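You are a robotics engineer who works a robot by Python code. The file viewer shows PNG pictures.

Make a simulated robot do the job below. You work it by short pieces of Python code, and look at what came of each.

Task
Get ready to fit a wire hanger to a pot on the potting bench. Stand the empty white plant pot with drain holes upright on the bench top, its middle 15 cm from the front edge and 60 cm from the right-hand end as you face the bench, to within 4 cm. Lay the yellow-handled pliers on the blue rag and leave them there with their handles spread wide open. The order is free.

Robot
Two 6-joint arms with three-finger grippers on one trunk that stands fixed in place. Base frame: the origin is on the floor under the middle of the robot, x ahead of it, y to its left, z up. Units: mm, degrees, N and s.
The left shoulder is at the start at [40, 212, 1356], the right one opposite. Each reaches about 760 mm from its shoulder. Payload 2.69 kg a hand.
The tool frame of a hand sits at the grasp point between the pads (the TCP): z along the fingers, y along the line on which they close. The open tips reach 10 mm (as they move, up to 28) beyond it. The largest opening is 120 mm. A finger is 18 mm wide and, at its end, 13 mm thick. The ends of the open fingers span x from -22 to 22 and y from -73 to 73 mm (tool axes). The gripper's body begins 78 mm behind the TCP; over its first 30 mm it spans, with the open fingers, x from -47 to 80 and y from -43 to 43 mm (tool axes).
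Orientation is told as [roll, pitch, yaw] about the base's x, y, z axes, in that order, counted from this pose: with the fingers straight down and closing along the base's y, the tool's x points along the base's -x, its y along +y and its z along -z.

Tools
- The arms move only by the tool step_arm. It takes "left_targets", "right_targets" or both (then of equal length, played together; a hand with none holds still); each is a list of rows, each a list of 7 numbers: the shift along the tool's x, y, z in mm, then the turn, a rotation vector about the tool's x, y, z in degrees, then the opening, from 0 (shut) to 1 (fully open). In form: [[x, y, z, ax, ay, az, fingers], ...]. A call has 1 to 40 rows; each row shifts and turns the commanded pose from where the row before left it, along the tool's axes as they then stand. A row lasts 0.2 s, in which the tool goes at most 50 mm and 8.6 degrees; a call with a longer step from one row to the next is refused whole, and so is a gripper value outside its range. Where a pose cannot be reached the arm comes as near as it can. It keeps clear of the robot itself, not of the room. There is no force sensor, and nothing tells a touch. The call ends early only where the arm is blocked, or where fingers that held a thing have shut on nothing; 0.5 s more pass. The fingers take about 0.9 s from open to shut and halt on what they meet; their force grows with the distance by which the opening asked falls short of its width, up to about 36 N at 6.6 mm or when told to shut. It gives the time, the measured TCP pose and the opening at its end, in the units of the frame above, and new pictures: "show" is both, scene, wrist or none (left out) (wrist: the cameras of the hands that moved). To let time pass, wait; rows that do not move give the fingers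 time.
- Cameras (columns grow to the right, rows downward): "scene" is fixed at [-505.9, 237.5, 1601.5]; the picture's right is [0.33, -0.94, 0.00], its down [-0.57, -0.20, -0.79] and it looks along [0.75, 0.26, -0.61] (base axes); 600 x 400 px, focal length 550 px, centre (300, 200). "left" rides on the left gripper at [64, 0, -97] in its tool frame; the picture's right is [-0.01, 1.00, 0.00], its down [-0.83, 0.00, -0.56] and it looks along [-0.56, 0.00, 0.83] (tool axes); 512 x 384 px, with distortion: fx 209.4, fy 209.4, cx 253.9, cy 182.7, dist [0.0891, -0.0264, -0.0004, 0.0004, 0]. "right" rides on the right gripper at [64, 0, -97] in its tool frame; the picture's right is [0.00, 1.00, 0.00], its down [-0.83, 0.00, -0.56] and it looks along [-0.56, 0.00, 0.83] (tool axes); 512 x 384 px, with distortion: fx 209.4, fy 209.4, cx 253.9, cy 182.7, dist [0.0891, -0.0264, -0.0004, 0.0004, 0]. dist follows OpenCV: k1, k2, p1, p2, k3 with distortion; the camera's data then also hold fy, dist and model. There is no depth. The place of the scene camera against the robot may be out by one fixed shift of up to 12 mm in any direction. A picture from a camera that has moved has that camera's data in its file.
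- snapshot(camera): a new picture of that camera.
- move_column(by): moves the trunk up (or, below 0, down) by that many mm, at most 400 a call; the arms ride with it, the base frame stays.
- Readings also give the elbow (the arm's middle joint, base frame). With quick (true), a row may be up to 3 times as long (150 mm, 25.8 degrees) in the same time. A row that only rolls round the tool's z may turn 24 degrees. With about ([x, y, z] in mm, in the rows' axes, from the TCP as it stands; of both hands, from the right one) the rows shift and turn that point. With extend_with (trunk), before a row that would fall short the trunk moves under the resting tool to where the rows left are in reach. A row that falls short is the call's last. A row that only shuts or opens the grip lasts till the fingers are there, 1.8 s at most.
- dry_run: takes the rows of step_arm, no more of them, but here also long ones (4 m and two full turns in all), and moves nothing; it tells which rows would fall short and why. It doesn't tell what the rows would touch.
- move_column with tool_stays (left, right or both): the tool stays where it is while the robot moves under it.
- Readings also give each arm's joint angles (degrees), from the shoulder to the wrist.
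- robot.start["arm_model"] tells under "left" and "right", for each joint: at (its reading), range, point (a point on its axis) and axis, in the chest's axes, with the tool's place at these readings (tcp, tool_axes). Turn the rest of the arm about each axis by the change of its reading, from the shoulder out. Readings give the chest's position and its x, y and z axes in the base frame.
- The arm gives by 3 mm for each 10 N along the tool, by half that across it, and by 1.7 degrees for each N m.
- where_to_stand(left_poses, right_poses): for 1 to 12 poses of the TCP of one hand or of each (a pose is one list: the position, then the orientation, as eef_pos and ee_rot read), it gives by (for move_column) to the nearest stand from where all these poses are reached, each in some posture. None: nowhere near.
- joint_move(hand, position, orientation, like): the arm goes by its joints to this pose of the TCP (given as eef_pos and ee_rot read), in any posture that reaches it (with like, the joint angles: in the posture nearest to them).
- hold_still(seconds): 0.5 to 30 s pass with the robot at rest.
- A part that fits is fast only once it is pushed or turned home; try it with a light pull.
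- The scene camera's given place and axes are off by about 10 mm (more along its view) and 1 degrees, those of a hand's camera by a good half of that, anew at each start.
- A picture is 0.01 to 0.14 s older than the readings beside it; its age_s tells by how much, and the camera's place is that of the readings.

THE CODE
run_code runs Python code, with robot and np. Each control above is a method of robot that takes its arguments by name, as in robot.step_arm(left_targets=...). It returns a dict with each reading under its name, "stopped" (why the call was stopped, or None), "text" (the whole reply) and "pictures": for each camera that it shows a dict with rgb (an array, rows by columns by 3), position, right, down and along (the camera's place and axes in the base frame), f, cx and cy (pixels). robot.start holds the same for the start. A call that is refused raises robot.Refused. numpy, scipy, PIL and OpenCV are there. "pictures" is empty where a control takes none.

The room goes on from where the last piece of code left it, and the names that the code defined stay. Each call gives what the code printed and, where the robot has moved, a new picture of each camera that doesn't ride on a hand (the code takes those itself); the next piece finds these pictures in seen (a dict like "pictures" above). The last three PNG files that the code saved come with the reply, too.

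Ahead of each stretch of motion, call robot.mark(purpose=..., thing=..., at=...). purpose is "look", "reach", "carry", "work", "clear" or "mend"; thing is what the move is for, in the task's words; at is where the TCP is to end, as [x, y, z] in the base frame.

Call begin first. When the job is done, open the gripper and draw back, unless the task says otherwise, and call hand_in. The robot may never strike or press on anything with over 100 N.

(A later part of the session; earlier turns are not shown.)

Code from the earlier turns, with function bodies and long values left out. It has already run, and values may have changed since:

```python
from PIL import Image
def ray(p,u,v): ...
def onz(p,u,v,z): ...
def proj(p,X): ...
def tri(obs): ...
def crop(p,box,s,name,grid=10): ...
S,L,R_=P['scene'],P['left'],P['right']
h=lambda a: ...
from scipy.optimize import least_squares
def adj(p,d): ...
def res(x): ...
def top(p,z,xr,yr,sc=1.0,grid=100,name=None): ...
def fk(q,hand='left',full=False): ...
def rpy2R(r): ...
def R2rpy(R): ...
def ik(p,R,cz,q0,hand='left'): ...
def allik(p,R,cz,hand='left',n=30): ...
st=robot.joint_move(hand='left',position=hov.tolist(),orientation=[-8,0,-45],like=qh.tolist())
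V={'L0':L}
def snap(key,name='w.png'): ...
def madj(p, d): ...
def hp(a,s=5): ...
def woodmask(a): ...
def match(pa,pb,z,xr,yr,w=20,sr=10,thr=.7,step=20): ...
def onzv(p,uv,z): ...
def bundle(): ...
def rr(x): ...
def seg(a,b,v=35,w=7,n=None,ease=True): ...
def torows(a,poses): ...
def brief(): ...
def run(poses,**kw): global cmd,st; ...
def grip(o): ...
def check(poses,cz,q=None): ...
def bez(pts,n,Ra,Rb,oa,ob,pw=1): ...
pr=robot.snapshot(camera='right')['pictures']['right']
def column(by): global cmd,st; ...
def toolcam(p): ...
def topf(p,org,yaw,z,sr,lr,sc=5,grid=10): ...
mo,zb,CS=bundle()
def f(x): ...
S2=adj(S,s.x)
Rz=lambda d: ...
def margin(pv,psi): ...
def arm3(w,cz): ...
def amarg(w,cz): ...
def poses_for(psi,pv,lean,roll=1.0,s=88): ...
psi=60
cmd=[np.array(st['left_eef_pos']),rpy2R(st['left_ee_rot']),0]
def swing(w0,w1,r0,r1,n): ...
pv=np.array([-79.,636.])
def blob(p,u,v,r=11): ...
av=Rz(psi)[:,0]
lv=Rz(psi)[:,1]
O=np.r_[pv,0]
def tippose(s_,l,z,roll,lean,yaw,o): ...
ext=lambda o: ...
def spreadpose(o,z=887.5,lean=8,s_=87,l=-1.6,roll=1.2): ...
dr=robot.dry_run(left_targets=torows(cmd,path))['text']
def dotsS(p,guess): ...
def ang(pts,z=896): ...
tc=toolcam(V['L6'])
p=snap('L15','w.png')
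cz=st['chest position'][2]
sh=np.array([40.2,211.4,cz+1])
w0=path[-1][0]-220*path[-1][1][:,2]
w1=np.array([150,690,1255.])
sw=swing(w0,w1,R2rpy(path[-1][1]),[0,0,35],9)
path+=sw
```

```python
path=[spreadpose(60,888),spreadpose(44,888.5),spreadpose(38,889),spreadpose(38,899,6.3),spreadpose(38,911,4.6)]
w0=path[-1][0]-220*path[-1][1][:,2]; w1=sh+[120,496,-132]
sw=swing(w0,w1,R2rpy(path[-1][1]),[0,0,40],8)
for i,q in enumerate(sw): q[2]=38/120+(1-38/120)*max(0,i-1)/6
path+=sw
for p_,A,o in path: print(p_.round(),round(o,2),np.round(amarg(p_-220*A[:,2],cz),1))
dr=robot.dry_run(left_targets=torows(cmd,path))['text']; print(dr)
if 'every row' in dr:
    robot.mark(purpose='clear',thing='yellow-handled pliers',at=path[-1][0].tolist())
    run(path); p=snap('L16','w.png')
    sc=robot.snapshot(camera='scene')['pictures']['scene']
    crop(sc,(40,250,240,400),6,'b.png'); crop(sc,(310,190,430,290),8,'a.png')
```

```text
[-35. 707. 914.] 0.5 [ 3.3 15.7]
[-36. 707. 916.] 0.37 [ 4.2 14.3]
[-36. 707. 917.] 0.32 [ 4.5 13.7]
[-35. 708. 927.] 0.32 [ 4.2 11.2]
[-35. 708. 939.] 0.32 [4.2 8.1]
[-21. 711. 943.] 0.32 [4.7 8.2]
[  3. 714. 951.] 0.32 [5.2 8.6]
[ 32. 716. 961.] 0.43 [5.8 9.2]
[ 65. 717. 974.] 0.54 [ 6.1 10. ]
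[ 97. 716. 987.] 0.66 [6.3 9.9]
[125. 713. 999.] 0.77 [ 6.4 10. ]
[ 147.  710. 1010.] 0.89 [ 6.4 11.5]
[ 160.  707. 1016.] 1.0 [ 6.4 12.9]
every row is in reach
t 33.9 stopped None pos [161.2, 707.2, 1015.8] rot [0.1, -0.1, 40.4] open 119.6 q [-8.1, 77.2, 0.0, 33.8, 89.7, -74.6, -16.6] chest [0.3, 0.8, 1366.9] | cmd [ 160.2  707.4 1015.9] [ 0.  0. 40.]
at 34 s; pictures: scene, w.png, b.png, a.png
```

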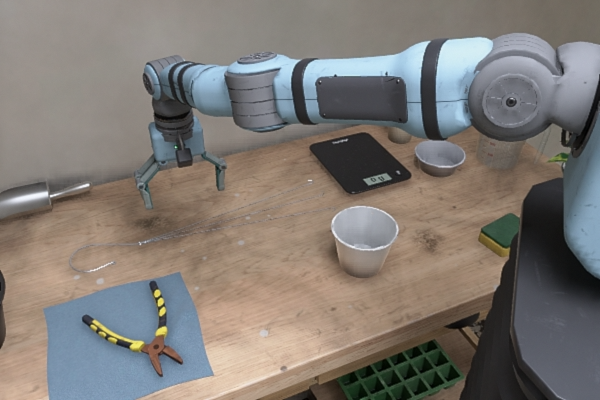

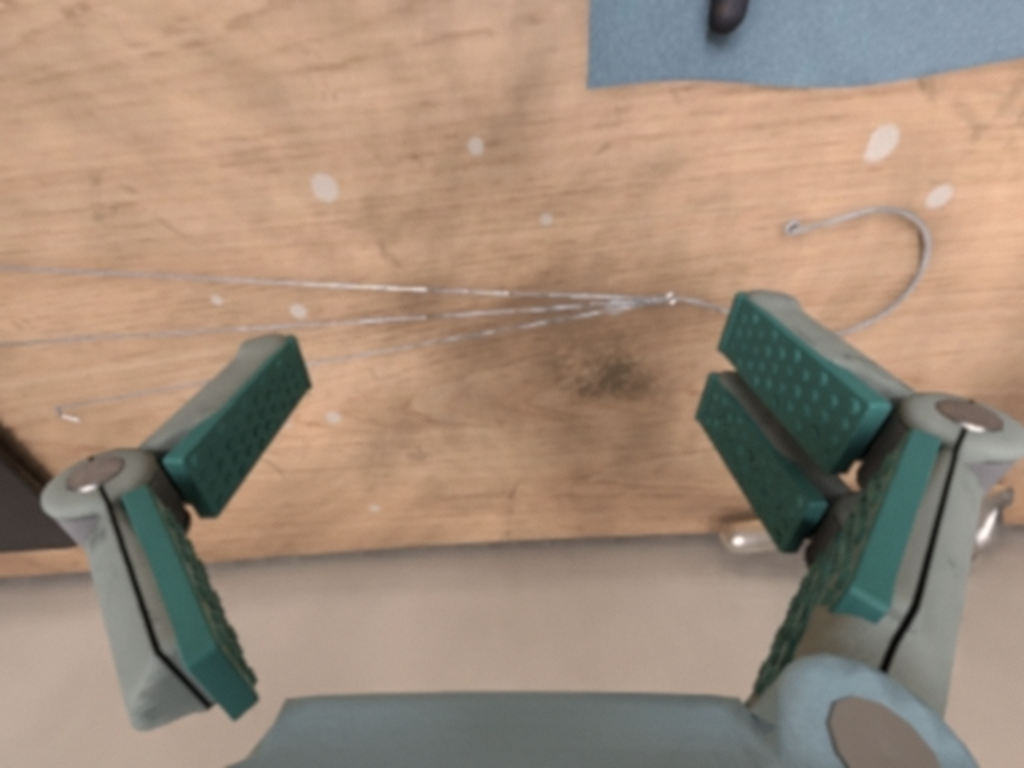

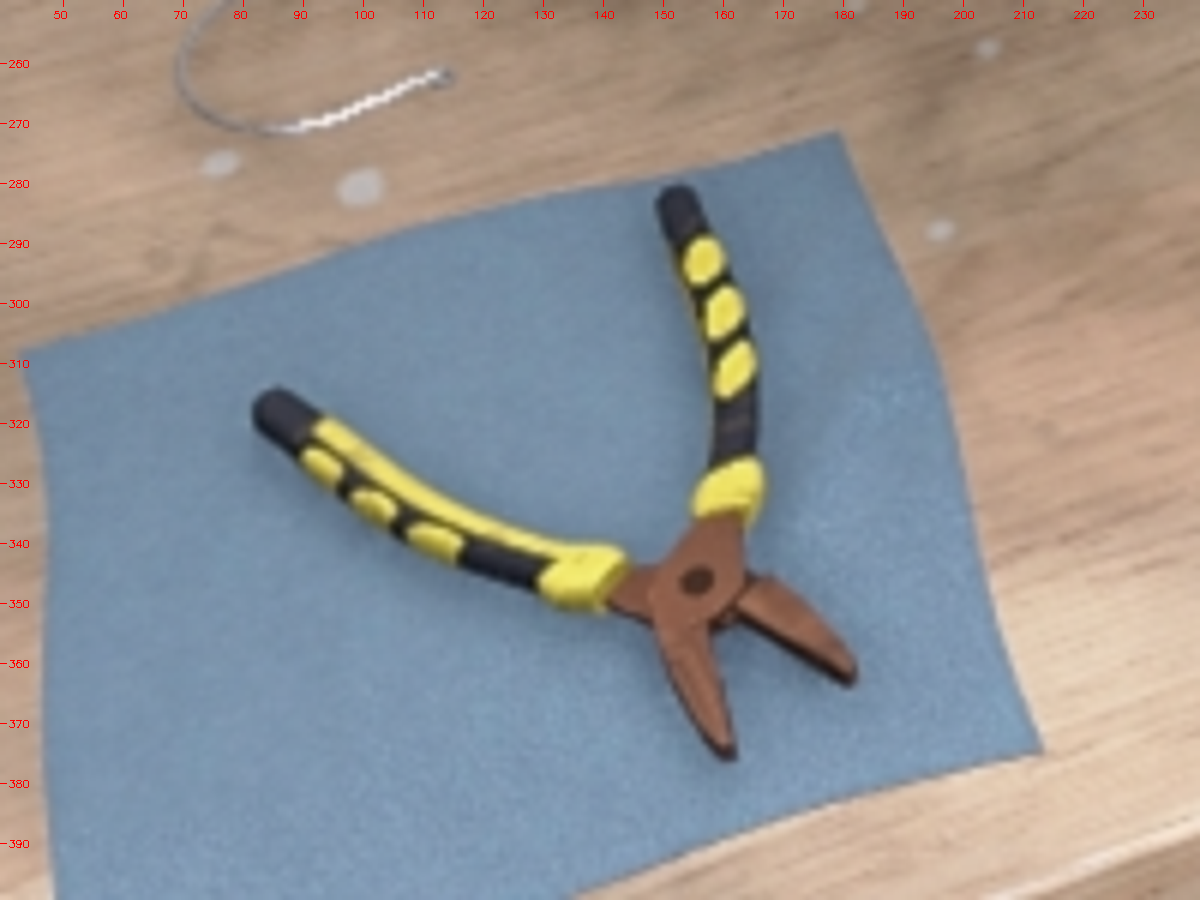

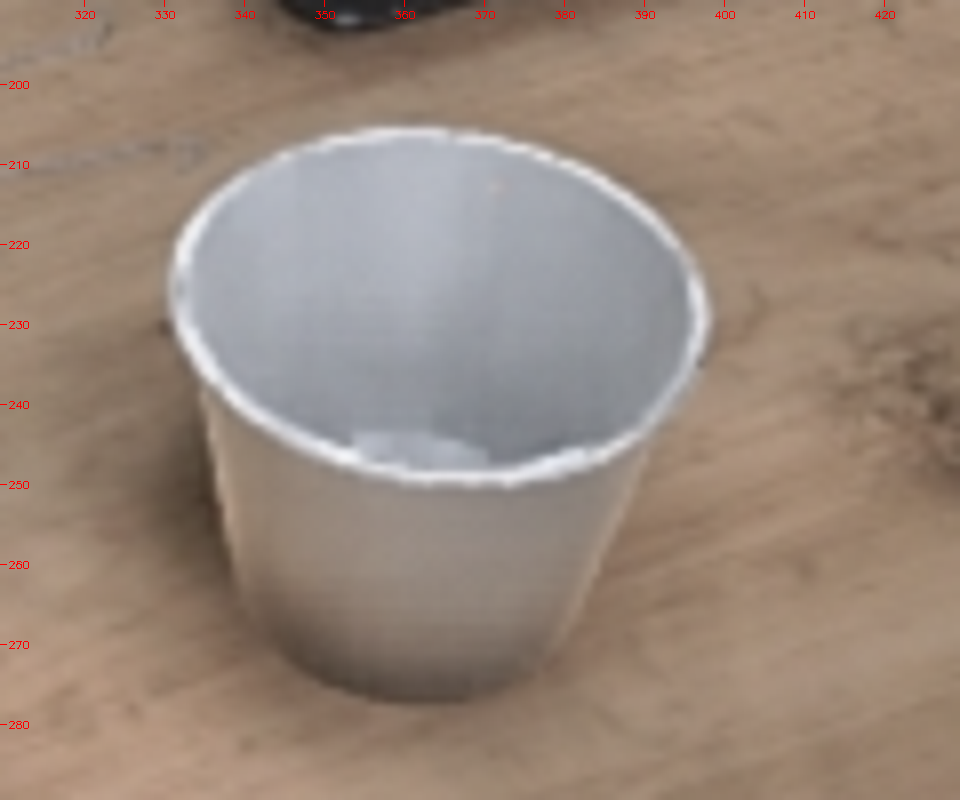

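```python
ang([(697,580),(849,676),(734,749)]); ang([(697,580),(677,195),(268,405)],892)
rim=onzv(S2,[(310+x/8-.5,190+y/8-.5) for x,y in [(176,290),(215,200),(300,150),(420,131),(560,160),(660,225),(704,320),(660,412),(570,465),(470,480),(340,460),(230,395)]],972.8)[:,:2]
c=least_squares(lambda x:np.linalg.norm(rim-x[:2],axis=1)-x[2],[236,378,58]).x; print('pot',c.round(1))
for k,pts in [('L0',[(53,417),(285,0)]),('L1',[(342,645),(38,0)])]:
    E=onzv(CS[k],h(np.array(pts)),zb)[:,:2]; e=(E[1]-E[0])/np.linalg.norm(E[1]-E[0]); n=np.array([e[1],-e[0]])
    print(k,E[0].round(),'from right end',((c[:2]-E[0])@e).round(),'from front',((c[:2]-E[0])@n).round())
C=onz(R_,h(575),h(165),zb)[:2]; print('right cam corner',C.round(),((c[:2]-C)@e).round(),((c[:2]-C)@n).round())
Image.fromarray(np.vstack([S['rgb'],sc['rgb']])).resize((900,1200),Image.LANCZOS).save('a.png')
pr2=robot.snapshot(camera='right')['pictures']['right']; Image.fromarray(np.hstack([pr['rgb'],pr2['rgb']])).save('b.png')
```

```text
[[-72.8, 632.3], [-84.6, 580.3], [-113.6, 596.1]] angle 35.6 dist 33.1
[[-70.4, 634.5], [46.7, 714.9], [-62.2, 776.6]] angle 52.2 dist 125.1
pot [236.4 384.6  58.8]
L0 [ 546. -151.] from right end 598.0 from front 159.0
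L1 [ 548. -156.] from right end 605.0 from front 154.0
right cam corner [ 543. -162.] 606.0 161.0
at 34 s; pictures: a.png, b.png
```

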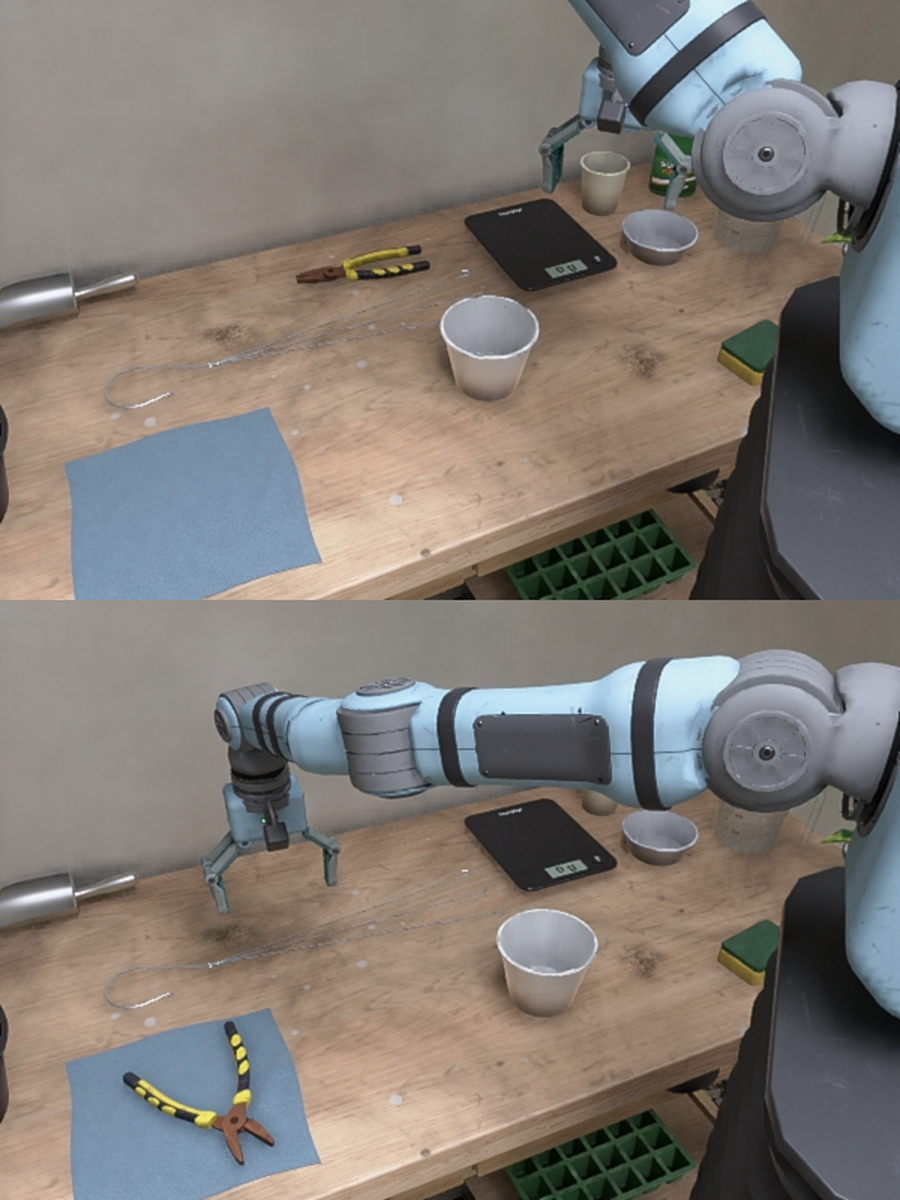

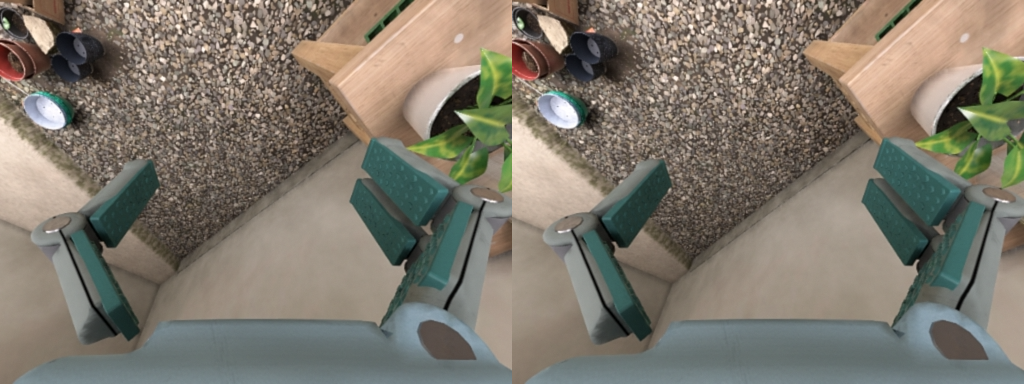

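Request:
hand_in()

```text
Handed in.
```

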